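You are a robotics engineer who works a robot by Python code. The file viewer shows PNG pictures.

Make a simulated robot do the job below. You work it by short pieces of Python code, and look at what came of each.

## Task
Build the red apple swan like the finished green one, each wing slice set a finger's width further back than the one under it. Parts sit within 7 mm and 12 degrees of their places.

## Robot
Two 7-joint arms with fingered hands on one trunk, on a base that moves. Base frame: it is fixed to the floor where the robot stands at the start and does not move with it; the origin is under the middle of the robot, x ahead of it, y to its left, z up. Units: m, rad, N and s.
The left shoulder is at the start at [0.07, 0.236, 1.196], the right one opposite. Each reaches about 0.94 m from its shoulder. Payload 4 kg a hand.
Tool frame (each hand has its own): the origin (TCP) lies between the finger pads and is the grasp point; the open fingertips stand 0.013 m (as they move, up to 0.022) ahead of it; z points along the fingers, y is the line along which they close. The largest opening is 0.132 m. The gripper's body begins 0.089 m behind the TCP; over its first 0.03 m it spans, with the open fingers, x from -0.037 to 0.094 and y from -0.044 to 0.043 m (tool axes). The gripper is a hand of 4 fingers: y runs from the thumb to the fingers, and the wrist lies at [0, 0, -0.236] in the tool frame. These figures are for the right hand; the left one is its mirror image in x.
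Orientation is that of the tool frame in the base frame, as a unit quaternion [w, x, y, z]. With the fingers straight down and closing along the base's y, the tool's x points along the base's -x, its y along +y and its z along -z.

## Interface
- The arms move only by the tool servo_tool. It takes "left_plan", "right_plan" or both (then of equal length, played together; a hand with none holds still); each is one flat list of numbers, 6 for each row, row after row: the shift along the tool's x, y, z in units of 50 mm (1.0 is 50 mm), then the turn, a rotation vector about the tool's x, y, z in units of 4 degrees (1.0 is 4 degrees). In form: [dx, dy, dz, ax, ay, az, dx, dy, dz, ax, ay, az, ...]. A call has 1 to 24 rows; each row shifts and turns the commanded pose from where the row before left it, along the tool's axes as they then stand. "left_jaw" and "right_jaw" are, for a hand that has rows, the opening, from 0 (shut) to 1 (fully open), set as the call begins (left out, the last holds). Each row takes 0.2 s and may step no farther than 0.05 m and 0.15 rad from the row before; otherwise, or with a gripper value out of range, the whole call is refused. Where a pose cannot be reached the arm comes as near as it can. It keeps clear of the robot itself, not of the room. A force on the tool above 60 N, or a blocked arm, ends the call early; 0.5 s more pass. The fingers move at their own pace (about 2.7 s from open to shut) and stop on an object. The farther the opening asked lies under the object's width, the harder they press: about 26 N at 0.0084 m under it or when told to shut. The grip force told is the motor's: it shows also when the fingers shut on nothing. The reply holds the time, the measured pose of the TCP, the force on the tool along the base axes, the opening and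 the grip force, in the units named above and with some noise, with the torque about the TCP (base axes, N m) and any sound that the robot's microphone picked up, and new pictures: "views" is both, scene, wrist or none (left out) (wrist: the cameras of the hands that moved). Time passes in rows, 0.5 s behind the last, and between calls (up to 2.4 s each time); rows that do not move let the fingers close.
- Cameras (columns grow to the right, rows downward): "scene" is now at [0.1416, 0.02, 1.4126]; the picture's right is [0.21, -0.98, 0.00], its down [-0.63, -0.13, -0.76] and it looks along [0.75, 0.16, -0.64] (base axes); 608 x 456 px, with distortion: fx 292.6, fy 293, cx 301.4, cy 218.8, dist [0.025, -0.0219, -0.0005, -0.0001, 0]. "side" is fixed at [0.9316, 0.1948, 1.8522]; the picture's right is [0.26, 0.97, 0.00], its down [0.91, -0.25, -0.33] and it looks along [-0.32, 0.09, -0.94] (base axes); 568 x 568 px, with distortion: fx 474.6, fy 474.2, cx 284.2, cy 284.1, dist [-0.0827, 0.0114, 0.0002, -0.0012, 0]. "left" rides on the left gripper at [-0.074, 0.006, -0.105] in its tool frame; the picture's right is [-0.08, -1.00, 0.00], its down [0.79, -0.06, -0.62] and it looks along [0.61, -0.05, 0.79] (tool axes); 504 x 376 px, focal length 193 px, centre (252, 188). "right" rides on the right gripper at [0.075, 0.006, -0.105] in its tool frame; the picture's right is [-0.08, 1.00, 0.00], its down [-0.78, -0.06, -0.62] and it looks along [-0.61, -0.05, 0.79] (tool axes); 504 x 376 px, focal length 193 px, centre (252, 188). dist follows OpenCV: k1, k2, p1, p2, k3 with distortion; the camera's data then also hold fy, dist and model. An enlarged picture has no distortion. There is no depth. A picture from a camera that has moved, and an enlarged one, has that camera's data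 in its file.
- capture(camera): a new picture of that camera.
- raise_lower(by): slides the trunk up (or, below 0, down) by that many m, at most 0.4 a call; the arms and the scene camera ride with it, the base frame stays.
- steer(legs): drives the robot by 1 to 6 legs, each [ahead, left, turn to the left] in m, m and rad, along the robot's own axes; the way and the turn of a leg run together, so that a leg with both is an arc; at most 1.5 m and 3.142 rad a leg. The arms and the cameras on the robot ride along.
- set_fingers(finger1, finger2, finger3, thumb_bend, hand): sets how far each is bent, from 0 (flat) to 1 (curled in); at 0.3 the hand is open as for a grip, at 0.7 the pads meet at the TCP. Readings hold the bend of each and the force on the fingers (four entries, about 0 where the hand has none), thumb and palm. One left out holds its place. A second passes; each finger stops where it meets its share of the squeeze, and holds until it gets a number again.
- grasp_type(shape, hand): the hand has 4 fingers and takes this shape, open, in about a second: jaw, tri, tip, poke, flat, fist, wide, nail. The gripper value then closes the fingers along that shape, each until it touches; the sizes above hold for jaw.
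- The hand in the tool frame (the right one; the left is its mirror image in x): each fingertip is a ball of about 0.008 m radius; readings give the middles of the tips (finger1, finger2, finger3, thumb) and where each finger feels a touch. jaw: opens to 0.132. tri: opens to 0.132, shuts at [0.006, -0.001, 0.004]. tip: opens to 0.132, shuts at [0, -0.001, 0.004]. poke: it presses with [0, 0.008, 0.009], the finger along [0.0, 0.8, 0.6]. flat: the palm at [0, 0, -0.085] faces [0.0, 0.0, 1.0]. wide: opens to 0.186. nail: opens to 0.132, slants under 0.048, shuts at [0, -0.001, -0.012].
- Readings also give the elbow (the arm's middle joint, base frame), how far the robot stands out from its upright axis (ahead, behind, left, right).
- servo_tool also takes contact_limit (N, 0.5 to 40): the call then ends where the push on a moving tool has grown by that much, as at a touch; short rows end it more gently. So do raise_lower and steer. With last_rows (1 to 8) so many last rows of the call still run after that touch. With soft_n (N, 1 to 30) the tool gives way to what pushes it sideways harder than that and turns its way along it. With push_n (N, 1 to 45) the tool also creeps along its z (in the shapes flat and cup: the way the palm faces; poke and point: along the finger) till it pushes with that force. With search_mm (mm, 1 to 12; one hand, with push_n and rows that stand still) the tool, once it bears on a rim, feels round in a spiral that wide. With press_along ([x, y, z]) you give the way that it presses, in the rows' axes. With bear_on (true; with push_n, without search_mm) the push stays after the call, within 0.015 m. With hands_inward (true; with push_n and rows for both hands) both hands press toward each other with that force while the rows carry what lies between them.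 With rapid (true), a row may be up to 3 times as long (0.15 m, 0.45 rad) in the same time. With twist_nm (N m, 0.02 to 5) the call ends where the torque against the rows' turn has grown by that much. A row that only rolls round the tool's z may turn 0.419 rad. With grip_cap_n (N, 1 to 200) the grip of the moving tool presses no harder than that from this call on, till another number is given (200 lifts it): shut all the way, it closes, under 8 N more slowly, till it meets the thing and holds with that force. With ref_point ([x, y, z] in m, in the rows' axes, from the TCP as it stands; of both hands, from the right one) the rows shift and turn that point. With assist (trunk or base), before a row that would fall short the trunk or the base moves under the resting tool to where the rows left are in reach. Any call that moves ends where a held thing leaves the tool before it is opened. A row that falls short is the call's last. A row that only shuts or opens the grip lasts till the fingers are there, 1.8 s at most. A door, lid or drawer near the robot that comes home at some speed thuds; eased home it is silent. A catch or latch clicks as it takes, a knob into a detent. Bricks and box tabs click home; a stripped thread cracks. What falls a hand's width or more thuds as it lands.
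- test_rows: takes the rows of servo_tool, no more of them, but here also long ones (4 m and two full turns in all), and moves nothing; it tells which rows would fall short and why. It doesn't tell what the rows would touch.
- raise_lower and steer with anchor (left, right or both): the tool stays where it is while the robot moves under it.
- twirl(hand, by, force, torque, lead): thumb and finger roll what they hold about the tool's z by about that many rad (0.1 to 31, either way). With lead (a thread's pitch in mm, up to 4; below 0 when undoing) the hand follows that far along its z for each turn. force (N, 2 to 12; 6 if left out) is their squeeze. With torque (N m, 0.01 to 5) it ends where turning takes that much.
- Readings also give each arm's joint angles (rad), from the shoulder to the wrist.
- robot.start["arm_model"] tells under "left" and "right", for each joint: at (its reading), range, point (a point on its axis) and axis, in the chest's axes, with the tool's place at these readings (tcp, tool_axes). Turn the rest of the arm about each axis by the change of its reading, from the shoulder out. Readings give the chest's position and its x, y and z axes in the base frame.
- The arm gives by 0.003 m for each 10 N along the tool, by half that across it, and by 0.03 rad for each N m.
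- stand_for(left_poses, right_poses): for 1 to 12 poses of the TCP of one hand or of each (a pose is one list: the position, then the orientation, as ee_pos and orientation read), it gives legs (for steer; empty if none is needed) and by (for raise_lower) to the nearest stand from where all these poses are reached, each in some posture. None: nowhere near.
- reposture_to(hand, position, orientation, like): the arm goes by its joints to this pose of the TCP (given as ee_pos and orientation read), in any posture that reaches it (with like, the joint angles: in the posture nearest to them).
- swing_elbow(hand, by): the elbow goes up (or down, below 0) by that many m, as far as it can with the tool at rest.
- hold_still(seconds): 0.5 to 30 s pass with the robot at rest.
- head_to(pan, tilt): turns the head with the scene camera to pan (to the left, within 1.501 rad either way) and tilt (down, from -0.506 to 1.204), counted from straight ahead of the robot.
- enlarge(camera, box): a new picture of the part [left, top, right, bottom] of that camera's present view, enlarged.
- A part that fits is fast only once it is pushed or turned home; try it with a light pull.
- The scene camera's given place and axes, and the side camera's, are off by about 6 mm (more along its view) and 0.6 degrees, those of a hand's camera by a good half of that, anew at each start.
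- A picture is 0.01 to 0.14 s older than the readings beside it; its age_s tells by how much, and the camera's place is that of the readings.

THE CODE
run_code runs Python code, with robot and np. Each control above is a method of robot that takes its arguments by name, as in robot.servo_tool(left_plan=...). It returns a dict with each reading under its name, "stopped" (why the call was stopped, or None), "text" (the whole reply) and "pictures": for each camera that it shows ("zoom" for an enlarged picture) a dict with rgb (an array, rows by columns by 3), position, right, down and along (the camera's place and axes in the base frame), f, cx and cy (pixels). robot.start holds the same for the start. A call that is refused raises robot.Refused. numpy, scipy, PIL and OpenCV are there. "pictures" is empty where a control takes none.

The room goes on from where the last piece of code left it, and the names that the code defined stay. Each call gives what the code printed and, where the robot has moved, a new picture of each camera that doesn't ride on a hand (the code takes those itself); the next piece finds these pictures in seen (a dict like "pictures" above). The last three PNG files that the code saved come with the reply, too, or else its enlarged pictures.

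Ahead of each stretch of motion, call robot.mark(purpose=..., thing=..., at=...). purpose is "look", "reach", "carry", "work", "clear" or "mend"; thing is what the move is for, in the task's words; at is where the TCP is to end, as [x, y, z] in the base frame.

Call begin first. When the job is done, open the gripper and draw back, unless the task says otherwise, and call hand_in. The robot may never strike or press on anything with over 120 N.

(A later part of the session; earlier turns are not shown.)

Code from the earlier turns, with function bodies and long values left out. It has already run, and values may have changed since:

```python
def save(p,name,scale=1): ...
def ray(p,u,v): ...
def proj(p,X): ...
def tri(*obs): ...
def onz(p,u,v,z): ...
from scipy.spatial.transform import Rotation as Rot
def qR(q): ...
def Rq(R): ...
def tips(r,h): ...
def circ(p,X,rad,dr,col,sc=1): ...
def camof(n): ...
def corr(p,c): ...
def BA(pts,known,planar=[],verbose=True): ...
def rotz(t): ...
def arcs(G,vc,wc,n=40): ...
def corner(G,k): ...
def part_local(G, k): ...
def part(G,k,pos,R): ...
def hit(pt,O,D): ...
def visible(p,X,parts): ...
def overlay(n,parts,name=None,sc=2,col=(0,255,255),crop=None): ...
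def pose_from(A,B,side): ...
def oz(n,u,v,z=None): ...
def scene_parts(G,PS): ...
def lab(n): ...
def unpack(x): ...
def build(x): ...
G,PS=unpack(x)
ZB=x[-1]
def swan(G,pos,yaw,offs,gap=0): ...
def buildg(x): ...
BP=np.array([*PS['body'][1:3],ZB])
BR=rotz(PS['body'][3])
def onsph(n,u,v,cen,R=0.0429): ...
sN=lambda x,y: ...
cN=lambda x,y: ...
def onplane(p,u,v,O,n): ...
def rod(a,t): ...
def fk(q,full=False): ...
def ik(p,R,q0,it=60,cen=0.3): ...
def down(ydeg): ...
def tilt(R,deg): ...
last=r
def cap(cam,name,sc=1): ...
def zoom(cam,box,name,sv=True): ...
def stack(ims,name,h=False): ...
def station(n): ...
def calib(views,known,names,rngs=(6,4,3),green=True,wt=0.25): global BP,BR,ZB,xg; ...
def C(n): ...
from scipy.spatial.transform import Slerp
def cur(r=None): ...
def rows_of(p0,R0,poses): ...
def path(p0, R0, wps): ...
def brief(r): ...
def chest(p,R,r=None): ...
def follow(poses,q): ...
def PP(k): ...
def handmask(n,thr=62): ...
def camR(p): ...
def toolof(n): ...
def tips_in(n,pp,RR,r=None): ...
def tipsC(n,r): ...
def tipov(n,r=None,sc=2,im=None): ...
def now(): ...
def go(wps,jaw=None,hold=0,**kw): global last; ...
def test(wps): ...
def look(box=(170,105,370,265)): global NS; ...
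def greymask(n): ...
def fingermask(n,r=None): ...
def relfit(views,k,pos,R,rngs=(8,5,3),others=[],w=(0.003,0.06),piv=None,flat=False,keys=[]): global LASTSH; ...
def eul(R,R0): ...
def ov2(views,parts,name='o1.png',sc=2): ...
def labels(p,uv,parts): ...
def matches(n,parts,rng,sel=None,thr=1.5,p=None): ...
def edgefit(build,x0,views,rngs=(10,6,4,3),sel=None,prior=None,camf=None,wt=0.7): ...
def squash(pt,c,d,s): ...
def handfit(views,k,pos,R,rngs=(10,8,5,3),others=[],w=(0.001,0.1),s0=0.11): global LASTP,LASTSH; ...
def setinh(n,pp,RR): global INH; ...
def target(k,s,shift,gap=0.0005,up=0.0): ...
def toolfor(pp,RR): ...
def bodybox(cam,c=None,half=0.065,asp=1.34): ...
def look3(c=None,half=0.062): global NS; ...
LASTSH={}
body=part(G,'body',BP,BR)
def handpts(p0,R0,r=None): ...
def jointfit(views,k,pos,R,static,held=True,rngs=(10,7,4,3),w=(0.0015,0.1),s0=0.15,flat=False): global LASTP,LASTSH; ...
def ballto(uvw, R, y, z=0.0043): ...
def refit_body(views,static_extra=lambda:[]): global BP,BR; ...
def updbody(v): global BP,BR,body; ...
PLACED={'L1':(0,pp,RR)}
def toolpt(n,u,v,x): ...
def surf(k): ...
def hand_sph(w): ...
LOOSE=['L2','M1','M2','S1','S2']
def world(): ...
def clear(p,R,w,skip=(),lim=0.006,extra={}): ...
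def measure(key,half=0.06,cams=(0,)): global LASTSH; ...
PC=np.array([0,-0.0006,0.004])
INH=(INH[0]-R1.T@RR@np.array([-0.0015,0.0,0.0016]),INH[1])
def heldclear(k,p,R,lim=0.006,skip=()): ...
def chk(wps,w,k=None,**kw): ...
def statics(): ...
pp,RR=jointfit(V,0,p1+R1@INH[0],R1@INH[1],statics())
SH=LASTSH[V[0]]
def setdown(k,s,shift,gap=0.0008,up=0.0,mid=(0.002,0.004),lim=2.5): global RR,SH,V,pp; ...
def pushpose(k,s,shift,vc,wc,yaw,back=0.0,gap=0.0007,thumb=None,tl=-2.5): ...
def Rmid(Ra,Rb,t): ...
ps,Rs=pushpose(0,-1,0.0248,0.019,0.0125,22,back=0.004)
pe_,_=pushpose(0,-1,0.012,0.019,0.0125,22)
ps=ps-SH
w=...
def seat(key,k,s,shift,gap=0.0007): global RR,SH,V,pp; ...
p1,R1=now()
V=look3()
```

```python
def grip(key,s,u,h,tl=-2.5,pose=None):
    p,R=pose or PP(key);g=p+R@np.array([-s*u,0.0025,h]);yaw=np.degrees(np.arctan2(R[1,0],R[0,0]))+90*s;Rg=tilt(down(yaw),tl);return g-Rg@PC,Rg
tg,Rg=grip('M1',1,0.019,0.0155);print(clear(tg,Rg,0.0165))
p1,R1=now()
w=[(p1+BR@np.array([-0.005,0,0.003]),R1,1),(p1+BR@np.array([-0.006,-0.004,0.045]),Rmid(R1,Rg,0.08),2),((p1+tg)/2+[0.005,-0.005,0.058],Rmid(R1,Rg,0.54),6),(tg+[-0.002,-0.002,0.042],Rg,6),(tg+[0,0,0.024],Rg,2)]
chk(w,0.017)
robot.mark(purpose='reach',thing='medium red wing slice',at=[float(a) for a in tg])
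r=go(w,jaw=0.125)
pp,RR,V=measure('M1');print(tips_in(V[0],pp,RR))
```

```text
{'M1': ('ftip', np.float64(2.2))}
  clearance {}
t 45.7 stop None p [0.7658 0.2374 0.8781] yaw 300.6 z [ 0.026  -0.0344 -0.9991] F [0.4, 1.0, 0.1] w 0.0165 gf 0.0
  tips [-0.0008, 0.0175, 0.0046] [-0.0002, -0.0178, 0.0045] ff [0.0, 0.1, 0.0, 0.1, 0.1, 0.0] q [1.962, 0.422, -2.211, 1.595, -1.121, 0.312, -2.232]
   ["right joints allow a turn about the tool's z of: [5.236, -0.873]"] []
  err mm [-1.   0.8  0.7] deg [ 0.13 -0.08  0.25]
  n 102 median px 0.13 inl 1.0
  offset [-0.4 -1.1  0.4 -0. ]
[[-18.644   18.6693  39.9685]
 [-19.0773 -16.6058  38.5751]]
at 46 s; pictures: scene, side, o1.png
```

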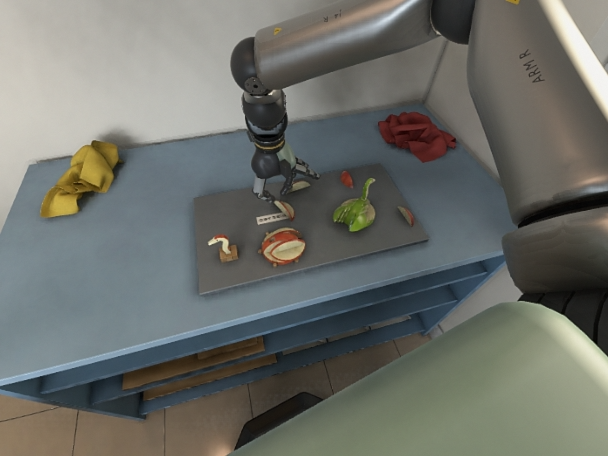

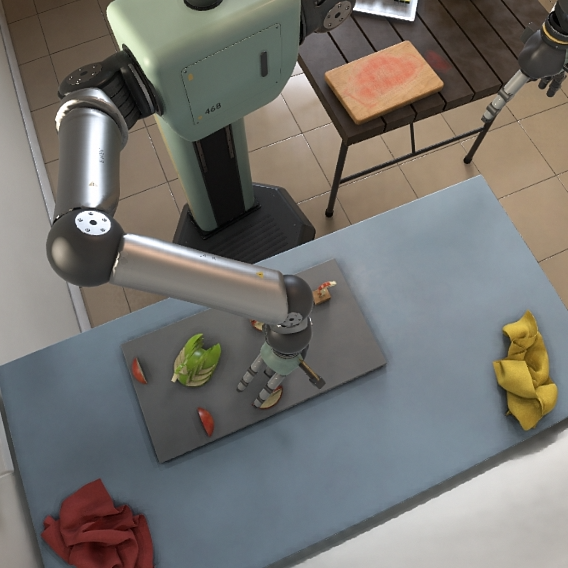

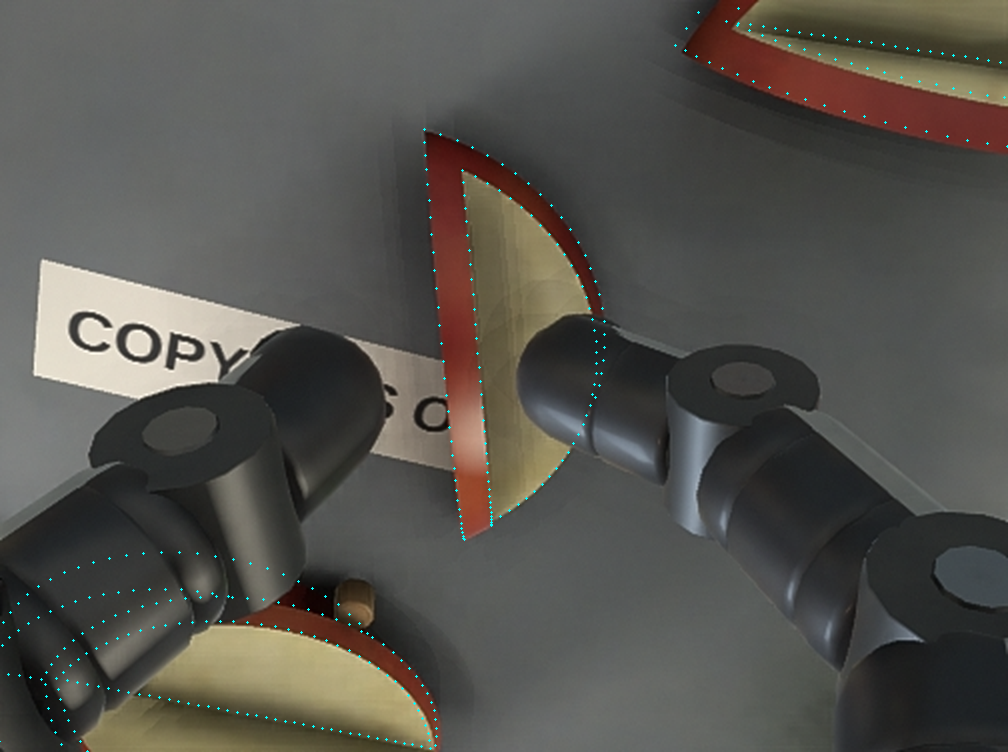

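```python
def descend_close(key,s,u,h,tl=-2.5,cap_=5.5):
    global pp,RR,V,INH
    tg,Rg=grip(key,s,u,h,tl,(pp,RR));p1,_=now()
    go([((tg+p1)/2*[0,0,1]+tg*[1,1,0],Rg,2),(tg,Rg,3)],contact_limit=3)
    pp,RR,V=measure(key);T=tips_in(V[0],pp,RR);print(T.round(1).tolist())
    d=(np.array([-s*u,0.0025,h])-(T.mean(0)/1000+[0,0.0005*s,0]));print('  correction',(d*1000).round(1))
    if np.abs(d).max()>0.003: print('not closing');return False
    p1,R1=now();go([(p1+RR@d,R1,1)],jaw=0,hold=5,grip_cap_n=cap_)
    setinh(V[0],pp,RR);INH=(INH[0]-R1.T@RR@d,INH[1])
    V=look3(pp+[0,0,0.01]);p1,R1=toolof(V[0])
    pp,RR=handfit(V[:2],PS[key][0],p1+R1@INH[0],R1@INH[1],s0=0.08);print(tips_in(V[0],pp,RR).round(1).tolist());ov2(V[:2],LASTP);setinh(V[0],pp,RR)
    return True
descend_close('M1',1,0.019,0.0157)
```

```text
t 47.1 stop None p [0.7664 0.2337 0.8556] yaw 300.2 z [ 0.0225 -0.0374 -0.999 ] F [-0.8, 0.3, 0.6] w 0.0165 gf 0.1
  tips [-0.0008, 0.0175, 0.0046] [-0.0002, -0.0178, 0.0045] ff [0.0, 0.0, 0.0, 0.1, 0.1, 0.0] q [1.916, 0.421, -2.222, 1.581, -1.094, 0.279, -2.225]
   ["right joints allow a turn about the tool's z of: [5.236, -0.873]"] []
  err mm [ 0.5 -0.4  0.9] deg [ 0.11 -0.07 -0.19]
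  n 99 median px 0.22 inl 1.0
  offset [ 0.7 -1.2  0.7  0.1]
[[-17.5, 20.6, 16.5], [-18.3, -14.7, 15.1]]
  correction [-1.1 -0.9 -0.1]
t 48.8 stop None p [0.7667 0.236  0.8544] yaw 300.2 z [ 0.0225 -0.0374 -0.999 ] F [0.0, 0.0, 0.8] w 0.0016 gf 5.2
  tips [0.0002, 0.0078, 0.0051] [0.0001, -0.0084, 0.0031] ff [0.0, 4.5, 0.1, 0.0, 4.5, 0.1] q [1.915, 0.417, -2.222, 1.58, -1.094, 0.279, -2.225]
   ["right joints allow a turn about the tool's z of: [5.411, -0.873]"] ['right_touch: [-, [-0.0002, 0.0025, 0.0041], -, [0.0002, -0.0016, 0.0047]]']
  err mm [-1.   0.2 -1.2] deg [-0.05  0.01  0.09]
  n 180 median px 0.13 inl 0.99
  squeeze 0.122 shift [0.1 0.2 0.7] turn [-1.8  0.5 -0.1] views [ 0.2 -1.8  0.3]
[[-19.8, 9.8, 15.0], [-19.8, -6.5, 15.8]]
at 49 s; pictures: scene, side, o1.png
```

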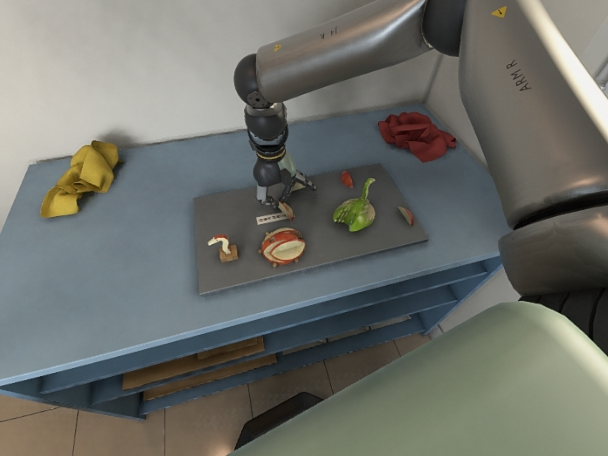

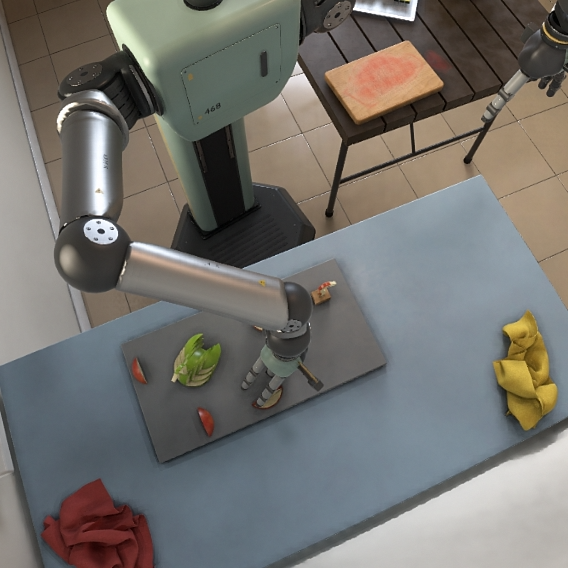

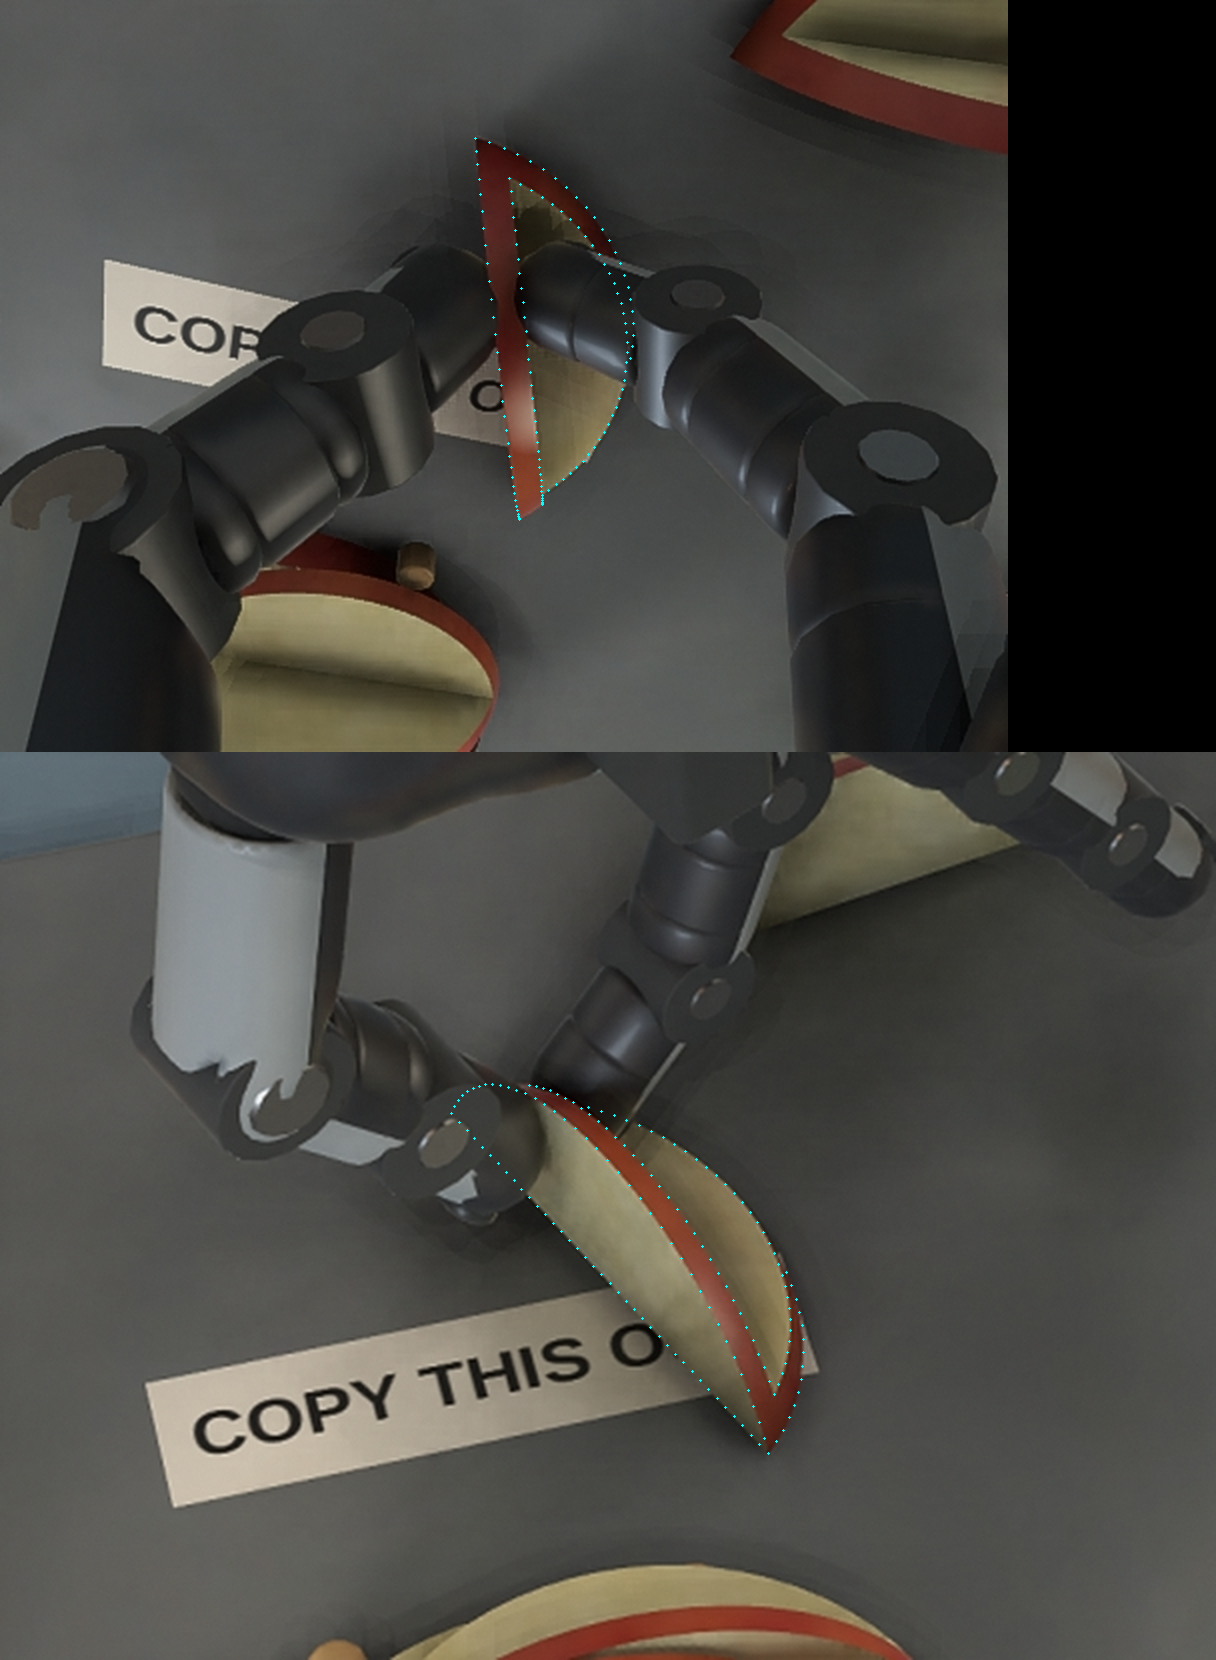

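```python
LOOSE.remove('M1')
p0,R0=now();ph,Rh=toolfor(*target(1,1,0.037,0.006,0.012))
for sh in (0.034,0.036):
    pf,Rf=toolfor(*target(1,1,sh));print(sh,clear(pf,Rf,0.001),clear(pf,Rf,0.009))
top=ZB+0.076
w=[(p0+[0,0,0.012],R0,2),(np.array([p0[0]-0.006,p0[1]-0.006,top-0.012]),Rmid(R0,Rh,0.08),2),(np.array([(p0[0]+ph[0])/2,(p0[1]+ph[1])/2-0.012,top]),Rmid(R0,Rh,0.54),7),(np.array([ph[0]+0.001,ph[1]-0.001,top-0.004]),Rh,7),(ph,Rh,3)]
chk(w,0.001,1)
```

```text
0.034 {'L1': ('ttip', np.float64(0.1))} {'L1': ('ttip', np.float64(1.5)), 'L2': ('tlnk', np.float64(5.6))}
0.036 {'L1': ('ttip', np.float64(1.7))} {'L1': ('ttip', np.float64(2.9))}
  clearance {'held-L1': ('', 3.4, 19)}
at 49 s; pictures: none, as the robot has not moved
```

```python
robot.mark(purpose='carry',thing='medium red wing slice',at=[float(a) for a in pf])
r=go(w)
def hoverfit(k):
    global V,pp,RR,SH
    V=look3(BP+BR@np.array([-0.025,0,0.025]),0.068);p1,R1=toolof(V[0])
    pp,RR=jointfit(V,k,p1+R1@INH[0],R1@INH[1],statics())
    SH=LASTSH[V[0]];setinh(V[0],pp-SH,RR);print(tips_in(V[0],pp-SH,RR).round(1).tolist());ov2(V[:2],LASTP)
hoverfit(1)
```

```text
t 53.5 stop None p [0.6322 0.181  0.8802] yaw 188.1 z [-0.0746 -0.0067 -0.9972] F [0.0, 0.4, -0.8] w 0.0013 gf 5.5
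  tips [0.0002, 0.0078, 0.0051] [0.0001, -0.0084, 0.0031] ff [0.0, 4.6, 0.0, 0.0, 4.6, 0.1] q [1.957, 0.714, -2.077, 2.1, -1.215, 0.199, -0.059]
   ["right joints allow a turn about the tool's z of: [2.967, -2.967]"] ['right_touch: [-, [-0.0003, 0.0018, 0.0033], -, [-0.0012, -0.003, 0.0033]]']
  err mm [ 1.1 -0.9 -0.7] deg [-0.14 -0.16 -0.06]
  n 731 median px 0.13 inl 0.99
  squeeze 0.173 views [-0.8  0.5  0.4  0.8 -0.7  0.7  0.1  0.1 -0. ] 
  in body frame [-38.2  19.6  25.9] turn [-0.5  1.1  0.1]
[[-19.3, 9.9, 14.6], [-19.3, -6.4, 15.3]]
at 53 s; pictures: scene, side, o1.png
```

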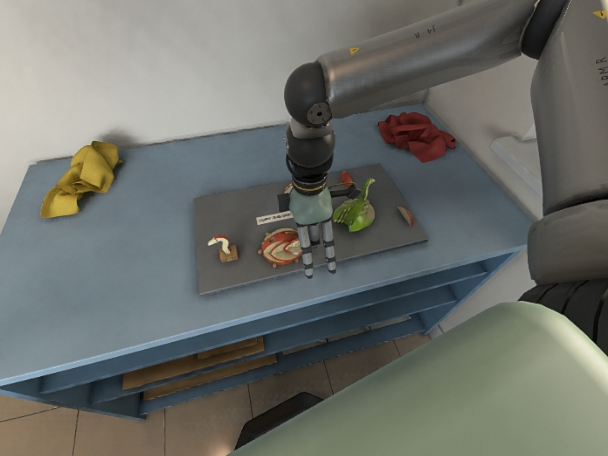

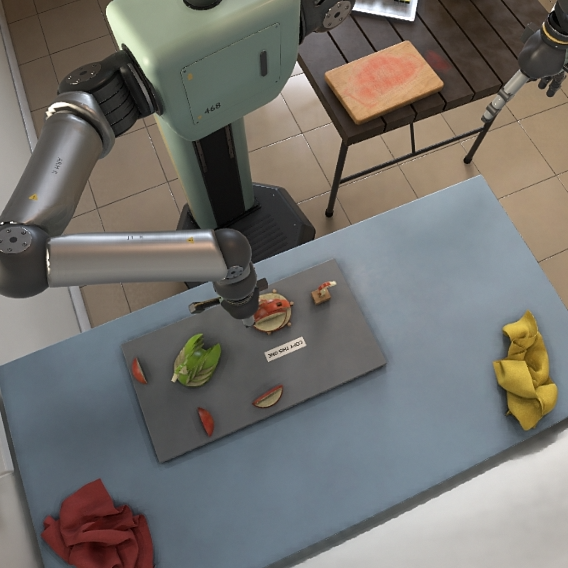

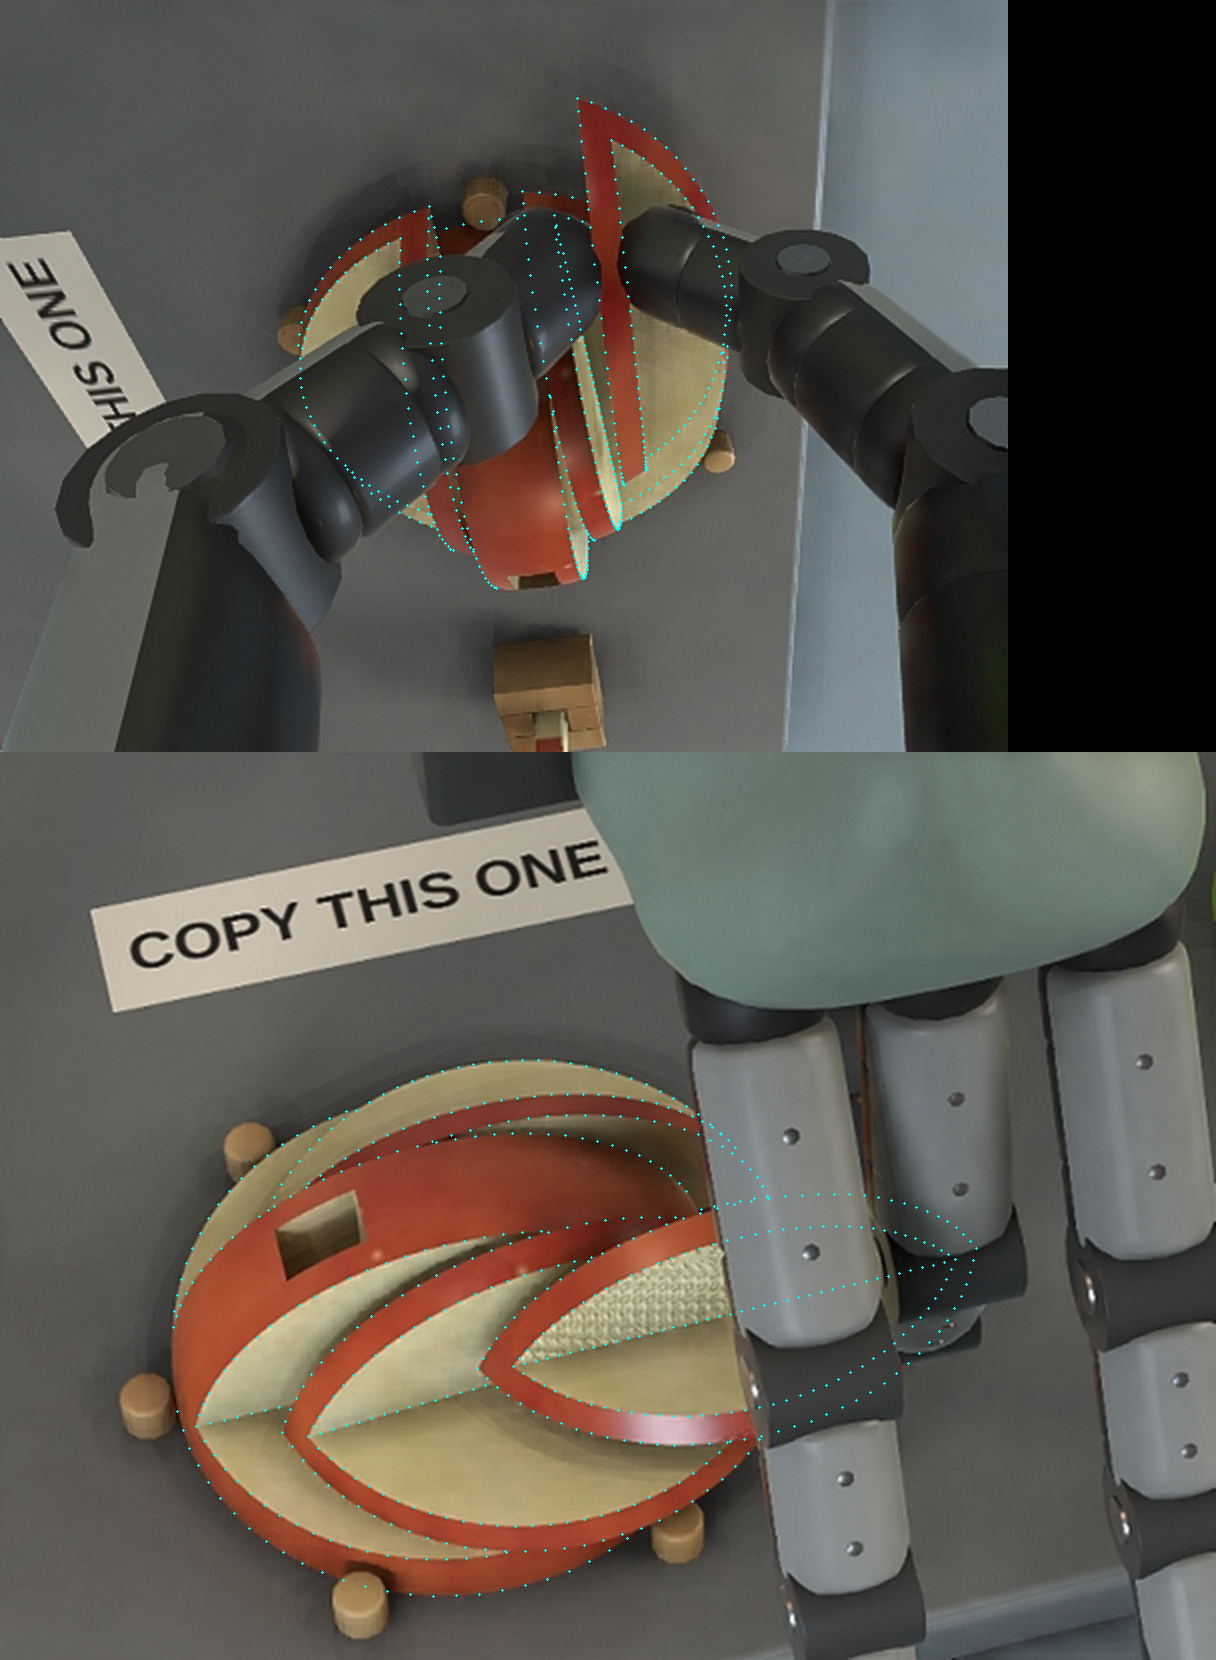

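```python
_hs=hand_sph
def hand_sph(w):
    nm,X,r=_hs(w);T=X[nm.index('ttip')];F=X[nm.index('ftip')];ex=[T+[d,-0.0008,0.0102] for d in(-.003,.003)]+[F+[d,-0.001,0.0087] for d in(-.003,.003)]
    return nm+['tnail']*2+['fnail']*2,np.vstack([X,ex]),np.concatenate([r,[0.0015]*4])
def target(k,s,shift,gap=0.0005,up=0.0,yaw=0.0):
    v,w=corner(G,k);return BP+BR@np.array([-shift,s*(v+gap),w+up]),(BR if s>0 else BR@rotz(np.pi))@rotz(np.radians(yaw*s))
def multifit(views,keys,held=None,rngs=(10,7,4,3)):
    # placed slices (x, y, yaw each), perhaps with the held one (6 dof + squeeze)
    st_=[body]+[part(G,*v) for k,v in PLACED.items() if k not in keys];nk=len(keys);o=3*nk
    if held: k,pos,R=held;p0,R0=toolof(views[0]);piv=p0+R0@PC;d=R0[:,1]
    oh=o+(7 if held else 0)
    def poses(x): return {key:(PLACED[key][0],PLACED[key][1]+[x[3*i],x[3*i+1],0],rotz(x[3*i+2])@PLACED[key][2]) for i,key in enumerate(keys)}
    def hp(x):
        dR=Rot.from_rotvec(x[o+3:o+6]).as_matrix();return piv+x[o:o+3]+dR@(pos-piv),dR@R
    def build(x): return ([squash(part(G,k,*hp(x)),piv+x[o:o+3],d,x[o+6])] if held else [])+[part(G,*v) for v in poses(x).values()]+st_
    def camf(x,n):
        p=C(n);i=oh+3*views.index(n);p['position']=p['position']+x[i:i+3];return p
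    sig=np.array([.003,.003,.08]*nk+([.0015]*3+[.1]*3+[.05] if held else [])+[.0012]*3*len(views));x0=np.zeros(len(sig))
    if held: x0[o+6]=0.15
    x=edgefit(build,x0,views,rngs=rngs,prior=lambda x:(x-x0)/sig,camf=camf)
    global LASTSH,LASTP;LASTSH={n:x[oh+3*i:oh+3*i+3] for i,n in enumerate(views)};LASTP=build(x);PLACED.update(poses(x))
    def rep(nm,a,b): print('  ',nm,((a-BP)@BR*1000).round(1),'turn',eul(b,BR if b[:,0]@BR[:,0]>0 else BR@rotz(np.pi)))
    for key in keys: rep(key,*PLACED[key][1:])
    if held: rep('held',*hp(x));return hp(x)
def look_swan(): return look3(BP+BR@np.array([-0.025,0,0.022]),0.068)
def setdown(k,s,shift,keys,gap=0.0003,up=0.0,mid=(0.003,0.002),lim=2.5,yaw=0.0):
    global V,pp,RR,SH
    pf,Rf=toolfor(*target(k,s,shift,gap,up,yaw));pf=pf-SH;pm,_=toolfor(*target(k,s,shift,gap+mid[0],mid[1],yaw));pm=pm-SH
    print('  end clearance',clear(pf+SH,Rf,0.001),clear(pf+SH,Rf,0.009))
    go([(pm,Rf,3),(pf,Rf,3)],contact_limit=lim)
    V=look_swan();updbody(V[2]);p1,R1=toolof(V[0])
    pp,RR=multifit(V,keys,(k,p1+SH+R1@INH[0],R1@INH[1]));ov2(V[:2],LASTP)
    SH=LASTSH[V[0]];print('  tips',((tipsC(V[0],last)[[1,3]]+SH-BP)@BR*1000).round(1).tolist())
setdown(1,1,0.0365,['L1'],gap=0.0002,up=0.0003,mid=(0.0035,0.002),yaw=-0.5)
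```

```text
end clearance {'L1': ('ttip', np.float64(1.7))} {'L1': ('ttip', np.float64(2.9))}
t 55.0 stop None p [0.6381 0.1818 0.8682] yaw 187.7 z [-0.0801  0.0117 -0.9967] F [0.0, -0.2, 0.0] w 0.0013 gf 6.3
  tips [0.0002, 0.0078, 0.0051] [0.0001, -0.0084, 0.0031] ff [0.1, 4.8, 0.1, 0.0, 4.5, 0.1] q [1.925, 0.716, -2.084, 2.072, -1.19, 0.183, -0.084]
   ["right joints allow a turn about the tool's z of: [3.142, -2.967]"] ['right_touch: [-, [0.0009, 0.0023, 0.0038], -, [0.0003, -0.0014, 0.0044]]']
  err mm [-1.4  0.8  0.5] deg [-0.05 -0.17  0.28]
  n 75 median px 0.1 inl 0.97
  body moved [-0.06 -0.12 -0.  ]
  n 669 median px 0.17 inl 0.99
   L1 [-12.2  10.    9.1] turn [-0.1 -0.   2.3]
   held [-35.7  15.3  14.2] turn [ 0.2 -0.5  0.6]
  tips [[-55.2, 24.8, 28.5], [-55.3, 8.5, 29.2]]
at 55 s; pictures: scene, side, o1.png
```

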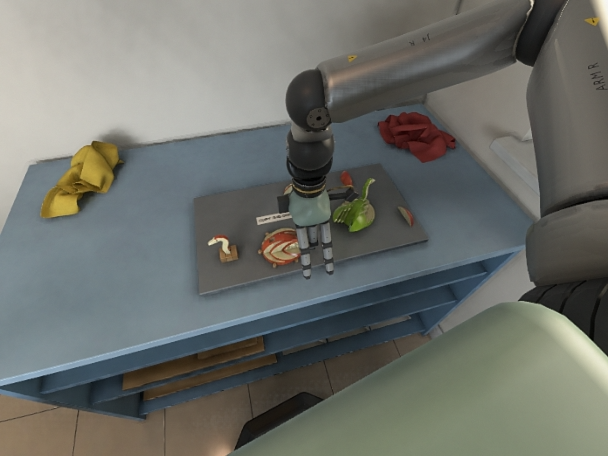

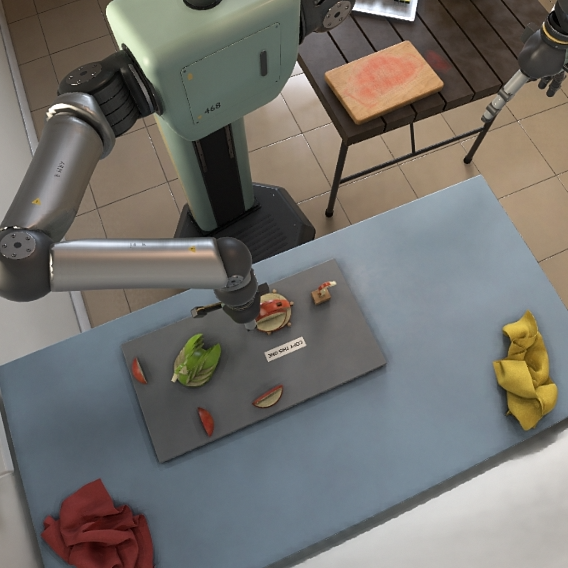

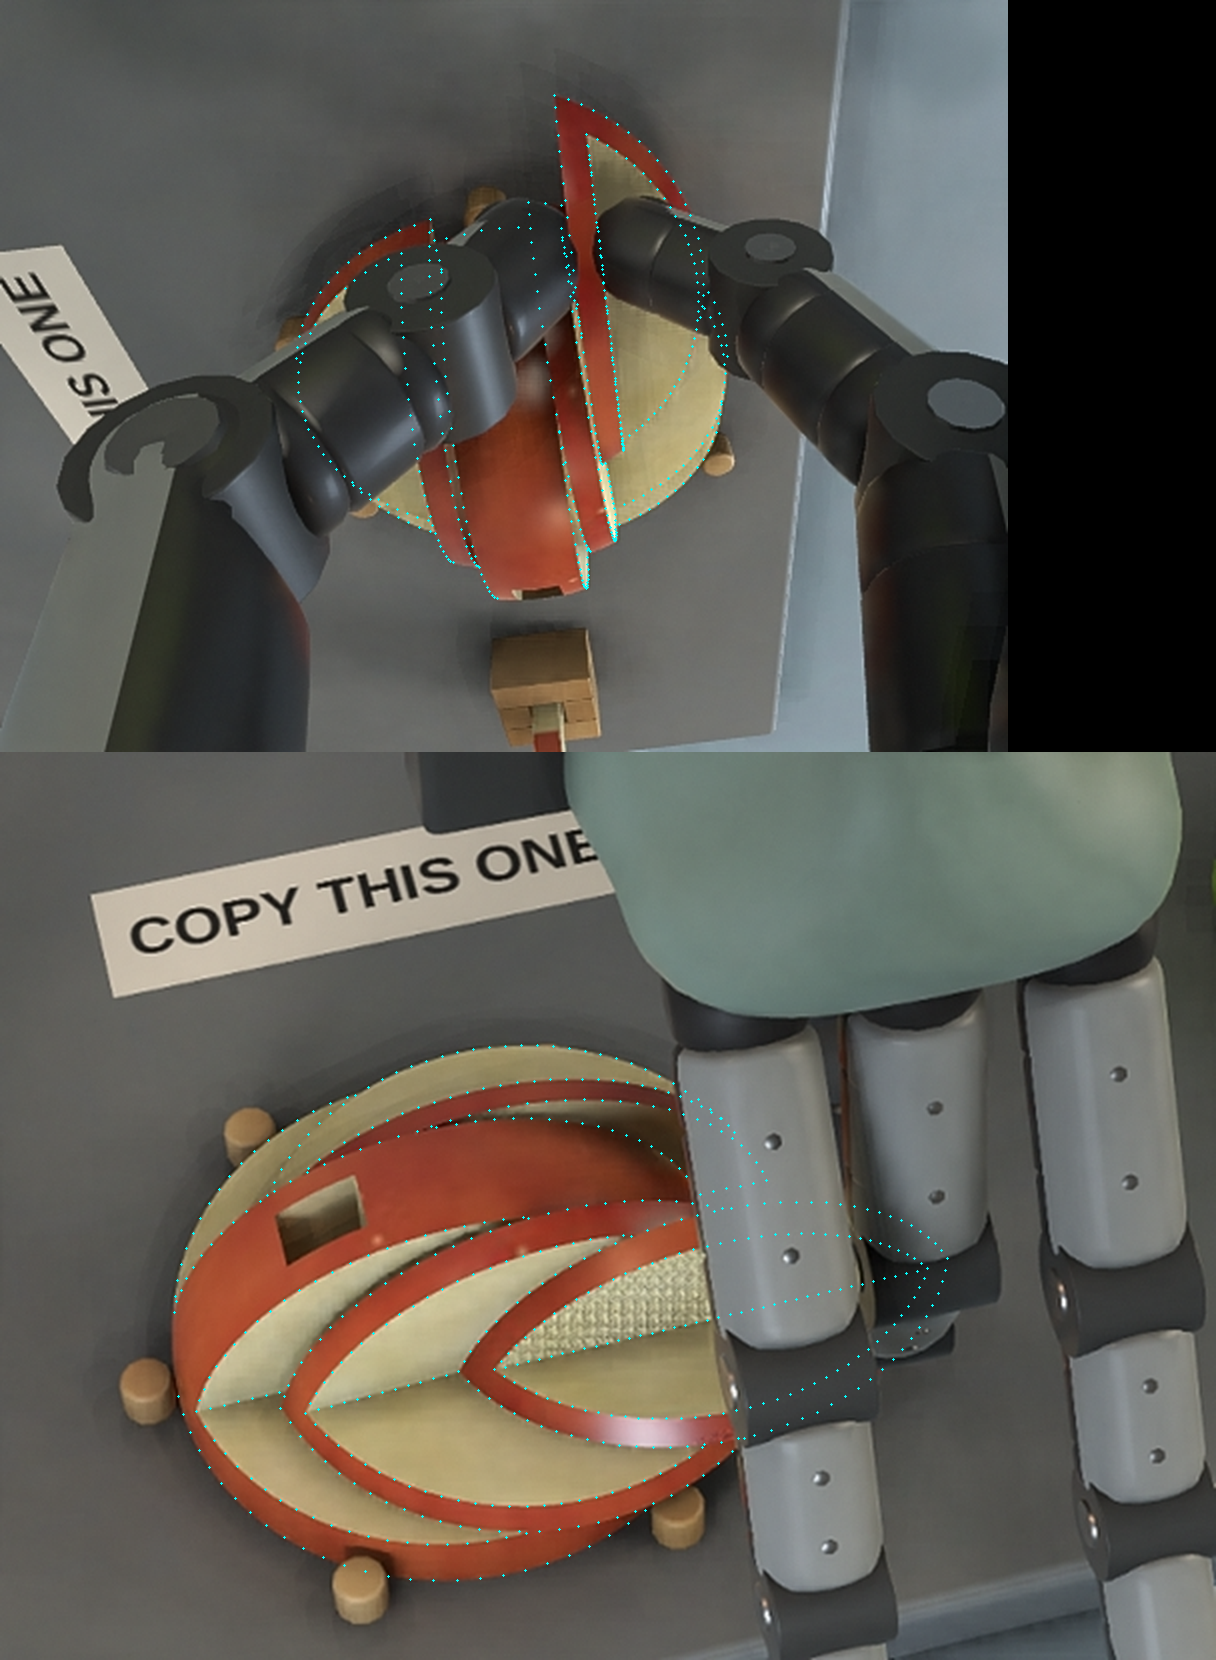

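```python
p1,R1=now()
r=go([(p1+BR@np.array([0,-0.0012,0.0001]),rotz(np.radians(-0.8))@R1,2)],contact_limit=2.5)
V=look_swan();updbody(V[2]);p1,R1=toolof(V[0])
pp,RR=multifit(V,['L1'],(1,p1+SH+R1@INH[0],R1@INH[1]));SH=LASTSH[V[0]];print('  tips',((tipsC(V[0],last)[[1,3]]+SH-BP)@BR*1000).round(1).tolist())
sh=-((pp-BP)@BR)[0];PLACED['M1']=(1,*target(1,1,sh,0.0005))
ps,Rs=pushpose(1,1,sh,0.0215,0.017,-22,back=0.004);pe_,_=pushpose(1,1,0.024,0.0215,0.017,-22)
print('end of push',clear(pe_,Rs,0.0095,extra={'M1':(1,*target(1,1,0.024,0.0005))}))
ps=ps-SH
w=[(p1,R1,3),(p1+BR@np.array([-0.014,0,0.001]),R1,2),(np.array([*(p1+BR@np.array([-0.027,-0.001,0]))[:2],p1[2]-0.002]),Rmid(R1,Rs,0.6),2),(ps,Rs,2)]
chk(w,0.0095);print((ps-p1)@BR)
```

```text
t 55.7 stop None p [0.6395 0.1816 0.869 ] yaw 186.9 z [-0.0843  0.0133 -0.9964] F [-0.3, 0.3, 0.5] w 0.0013 gf 5.6
  tips [0.0002, 0.0078, 0.0051] [0.0001, -0.0084, 0.0031] ff [0.0, 4.9, 0.0, 0.1, 4.6, 0.0] q [1.925, 0.716, -2.082, 2.063, -1.192, 0.188, -0.077]
   ["right joints allow a turn about the tool's z of: [3.142, -2.967]"] ['right_touch: [-, [0.0002, 0.0022, 0.004], -, [0.0, -0.0018, 0.0042]]']
  err mm [ 1.9 -0.1 -0.8] deg [-0.14  0.04 -0.04]
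  n 73 median px 0.15 inl 0.99
  body moved [ 0.5  -0.11  0.59]
  n 594 median px 0.32 inl 0.97
   L1 [-12.    9.    9.1] turn [-0.1 -0.   0.4]
   held [-35.6  13.7  14.4] turn [-0.8  0.6  0.7]
  tips [[-54.4, 23.5, 28.6], [-54.9, 7.2, 29.3]]
end of push {'M1': ('ftip', np.float64(-0.0))}
  clearance {'L1': ('ttip', 3.7, 0), 'L2': ('ttip', 4.8, 0), 'M1': ('ftip', -0.4, 0)}
[-0.0293 -0.0015 -0.0086]
at 56 s; pictures: scene, side, 289_zoom.png, 291_zoom.png, 294_zoom.png
```

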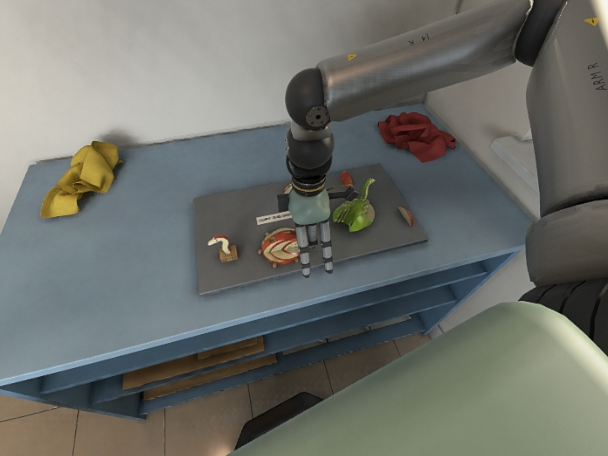

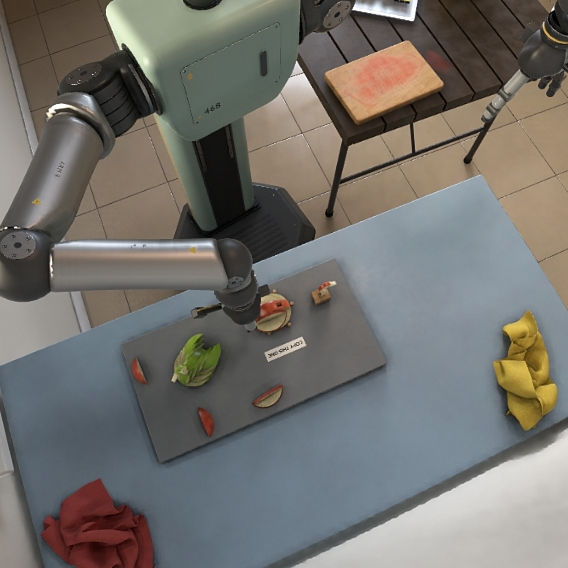

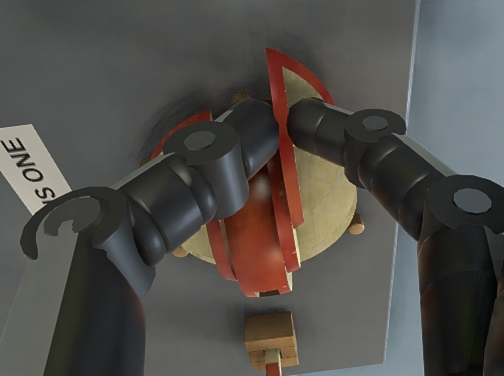

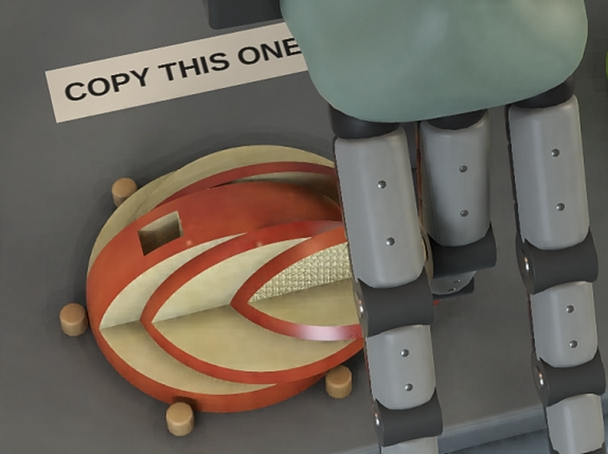

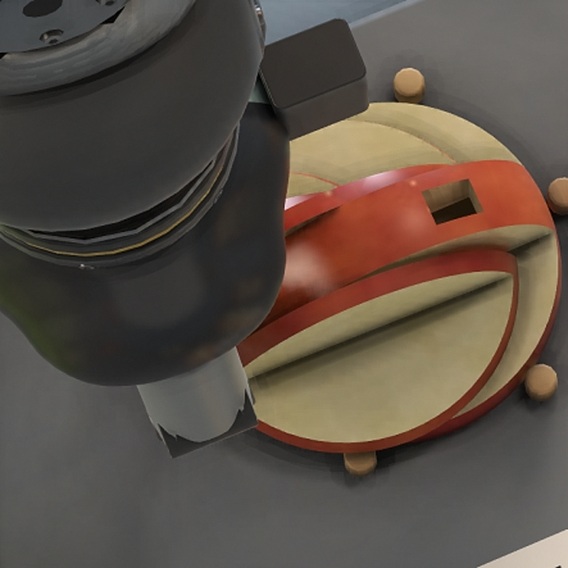

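```python
def updbody(v):
    global BP,BR,body
    x=refit_body([v],lambda:[part(G,*q) for q in PLACED.values()]);B0=BP;BP=BP+np.array([x[0],x[1],0]);dR=rotz(x[2]);BR=dR@BR;PS['body'][1:]=[BP[0],BP[1],np.arctan2(BR[1,0],BR[0,0])];body=part(G,'body',BP,BR)
    for k,(kk,a,b) in list(PLACED.items()): PLACED[k]=(kk,BP+dR@(a-B0),dR@b)
    print('  body moved',(x*[1000,1000,57.3]).round(2))
def seat(keys):
    global V,SH
    V=look_swan();updbody(V[2]);multifit(V,keys);ov2(V[:2],LASTP)
    SH=LASTSH[V[0]];T=(tipsC(V[0],last)[[1,3]]+SH-BP)@BR*1000;print('  tips',T.round(1).tolist());return T
robot.mark(purpose='work',thing='medium red wing slice',at=[float(a) for a in pe_])
r=go(w,jaw=0.085)
T=seat(['L1','L2','M1'])
```

```text
t 58.8 stop None p [0.6456 0.1541 0.8601] yaw 166.7 z [-0.0443  0.0109 -0.999 ] F [0.7, -0.2, 0.6] w 0.0101 gf 0.1
  tips [-0.0001, 0.0127, 0.0054] [-0.0002, -0.0151, 0.004] ff [0.0, 0.0, 0.0, 0.1, 0.0, 0.0] q [1.915, 0.799, -2.1, 2.103, -1.201, 0.108, 0.229]
   ["right joints allow a turn about the tool's z of: [2.793, -3.316]"] []
  err mm [ 0.7 -0.5  0.5] deg [-0.02  0.05 -0.29]
  n 79 median px 0.16 inl 0.99
  body moved [ 0.05 -0.03  0.1 ]
  n 785 median px 0.14 inl 0.99
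   L1 [-12.3   9.    9.1] turn [-0.1 -0.   0.1]
   L2 [-11.3  -9.9   9.1] turn [ 0.  -0.1 -1.9]
   M1 [-35.8  14.   14. ] turn [0.  0.  0.7]
  tips [[-79.4, 26.4, 20.0], [-89.9, 0.7, 20.2]]
at 59 s; pictures: scene, side, o1.png
```

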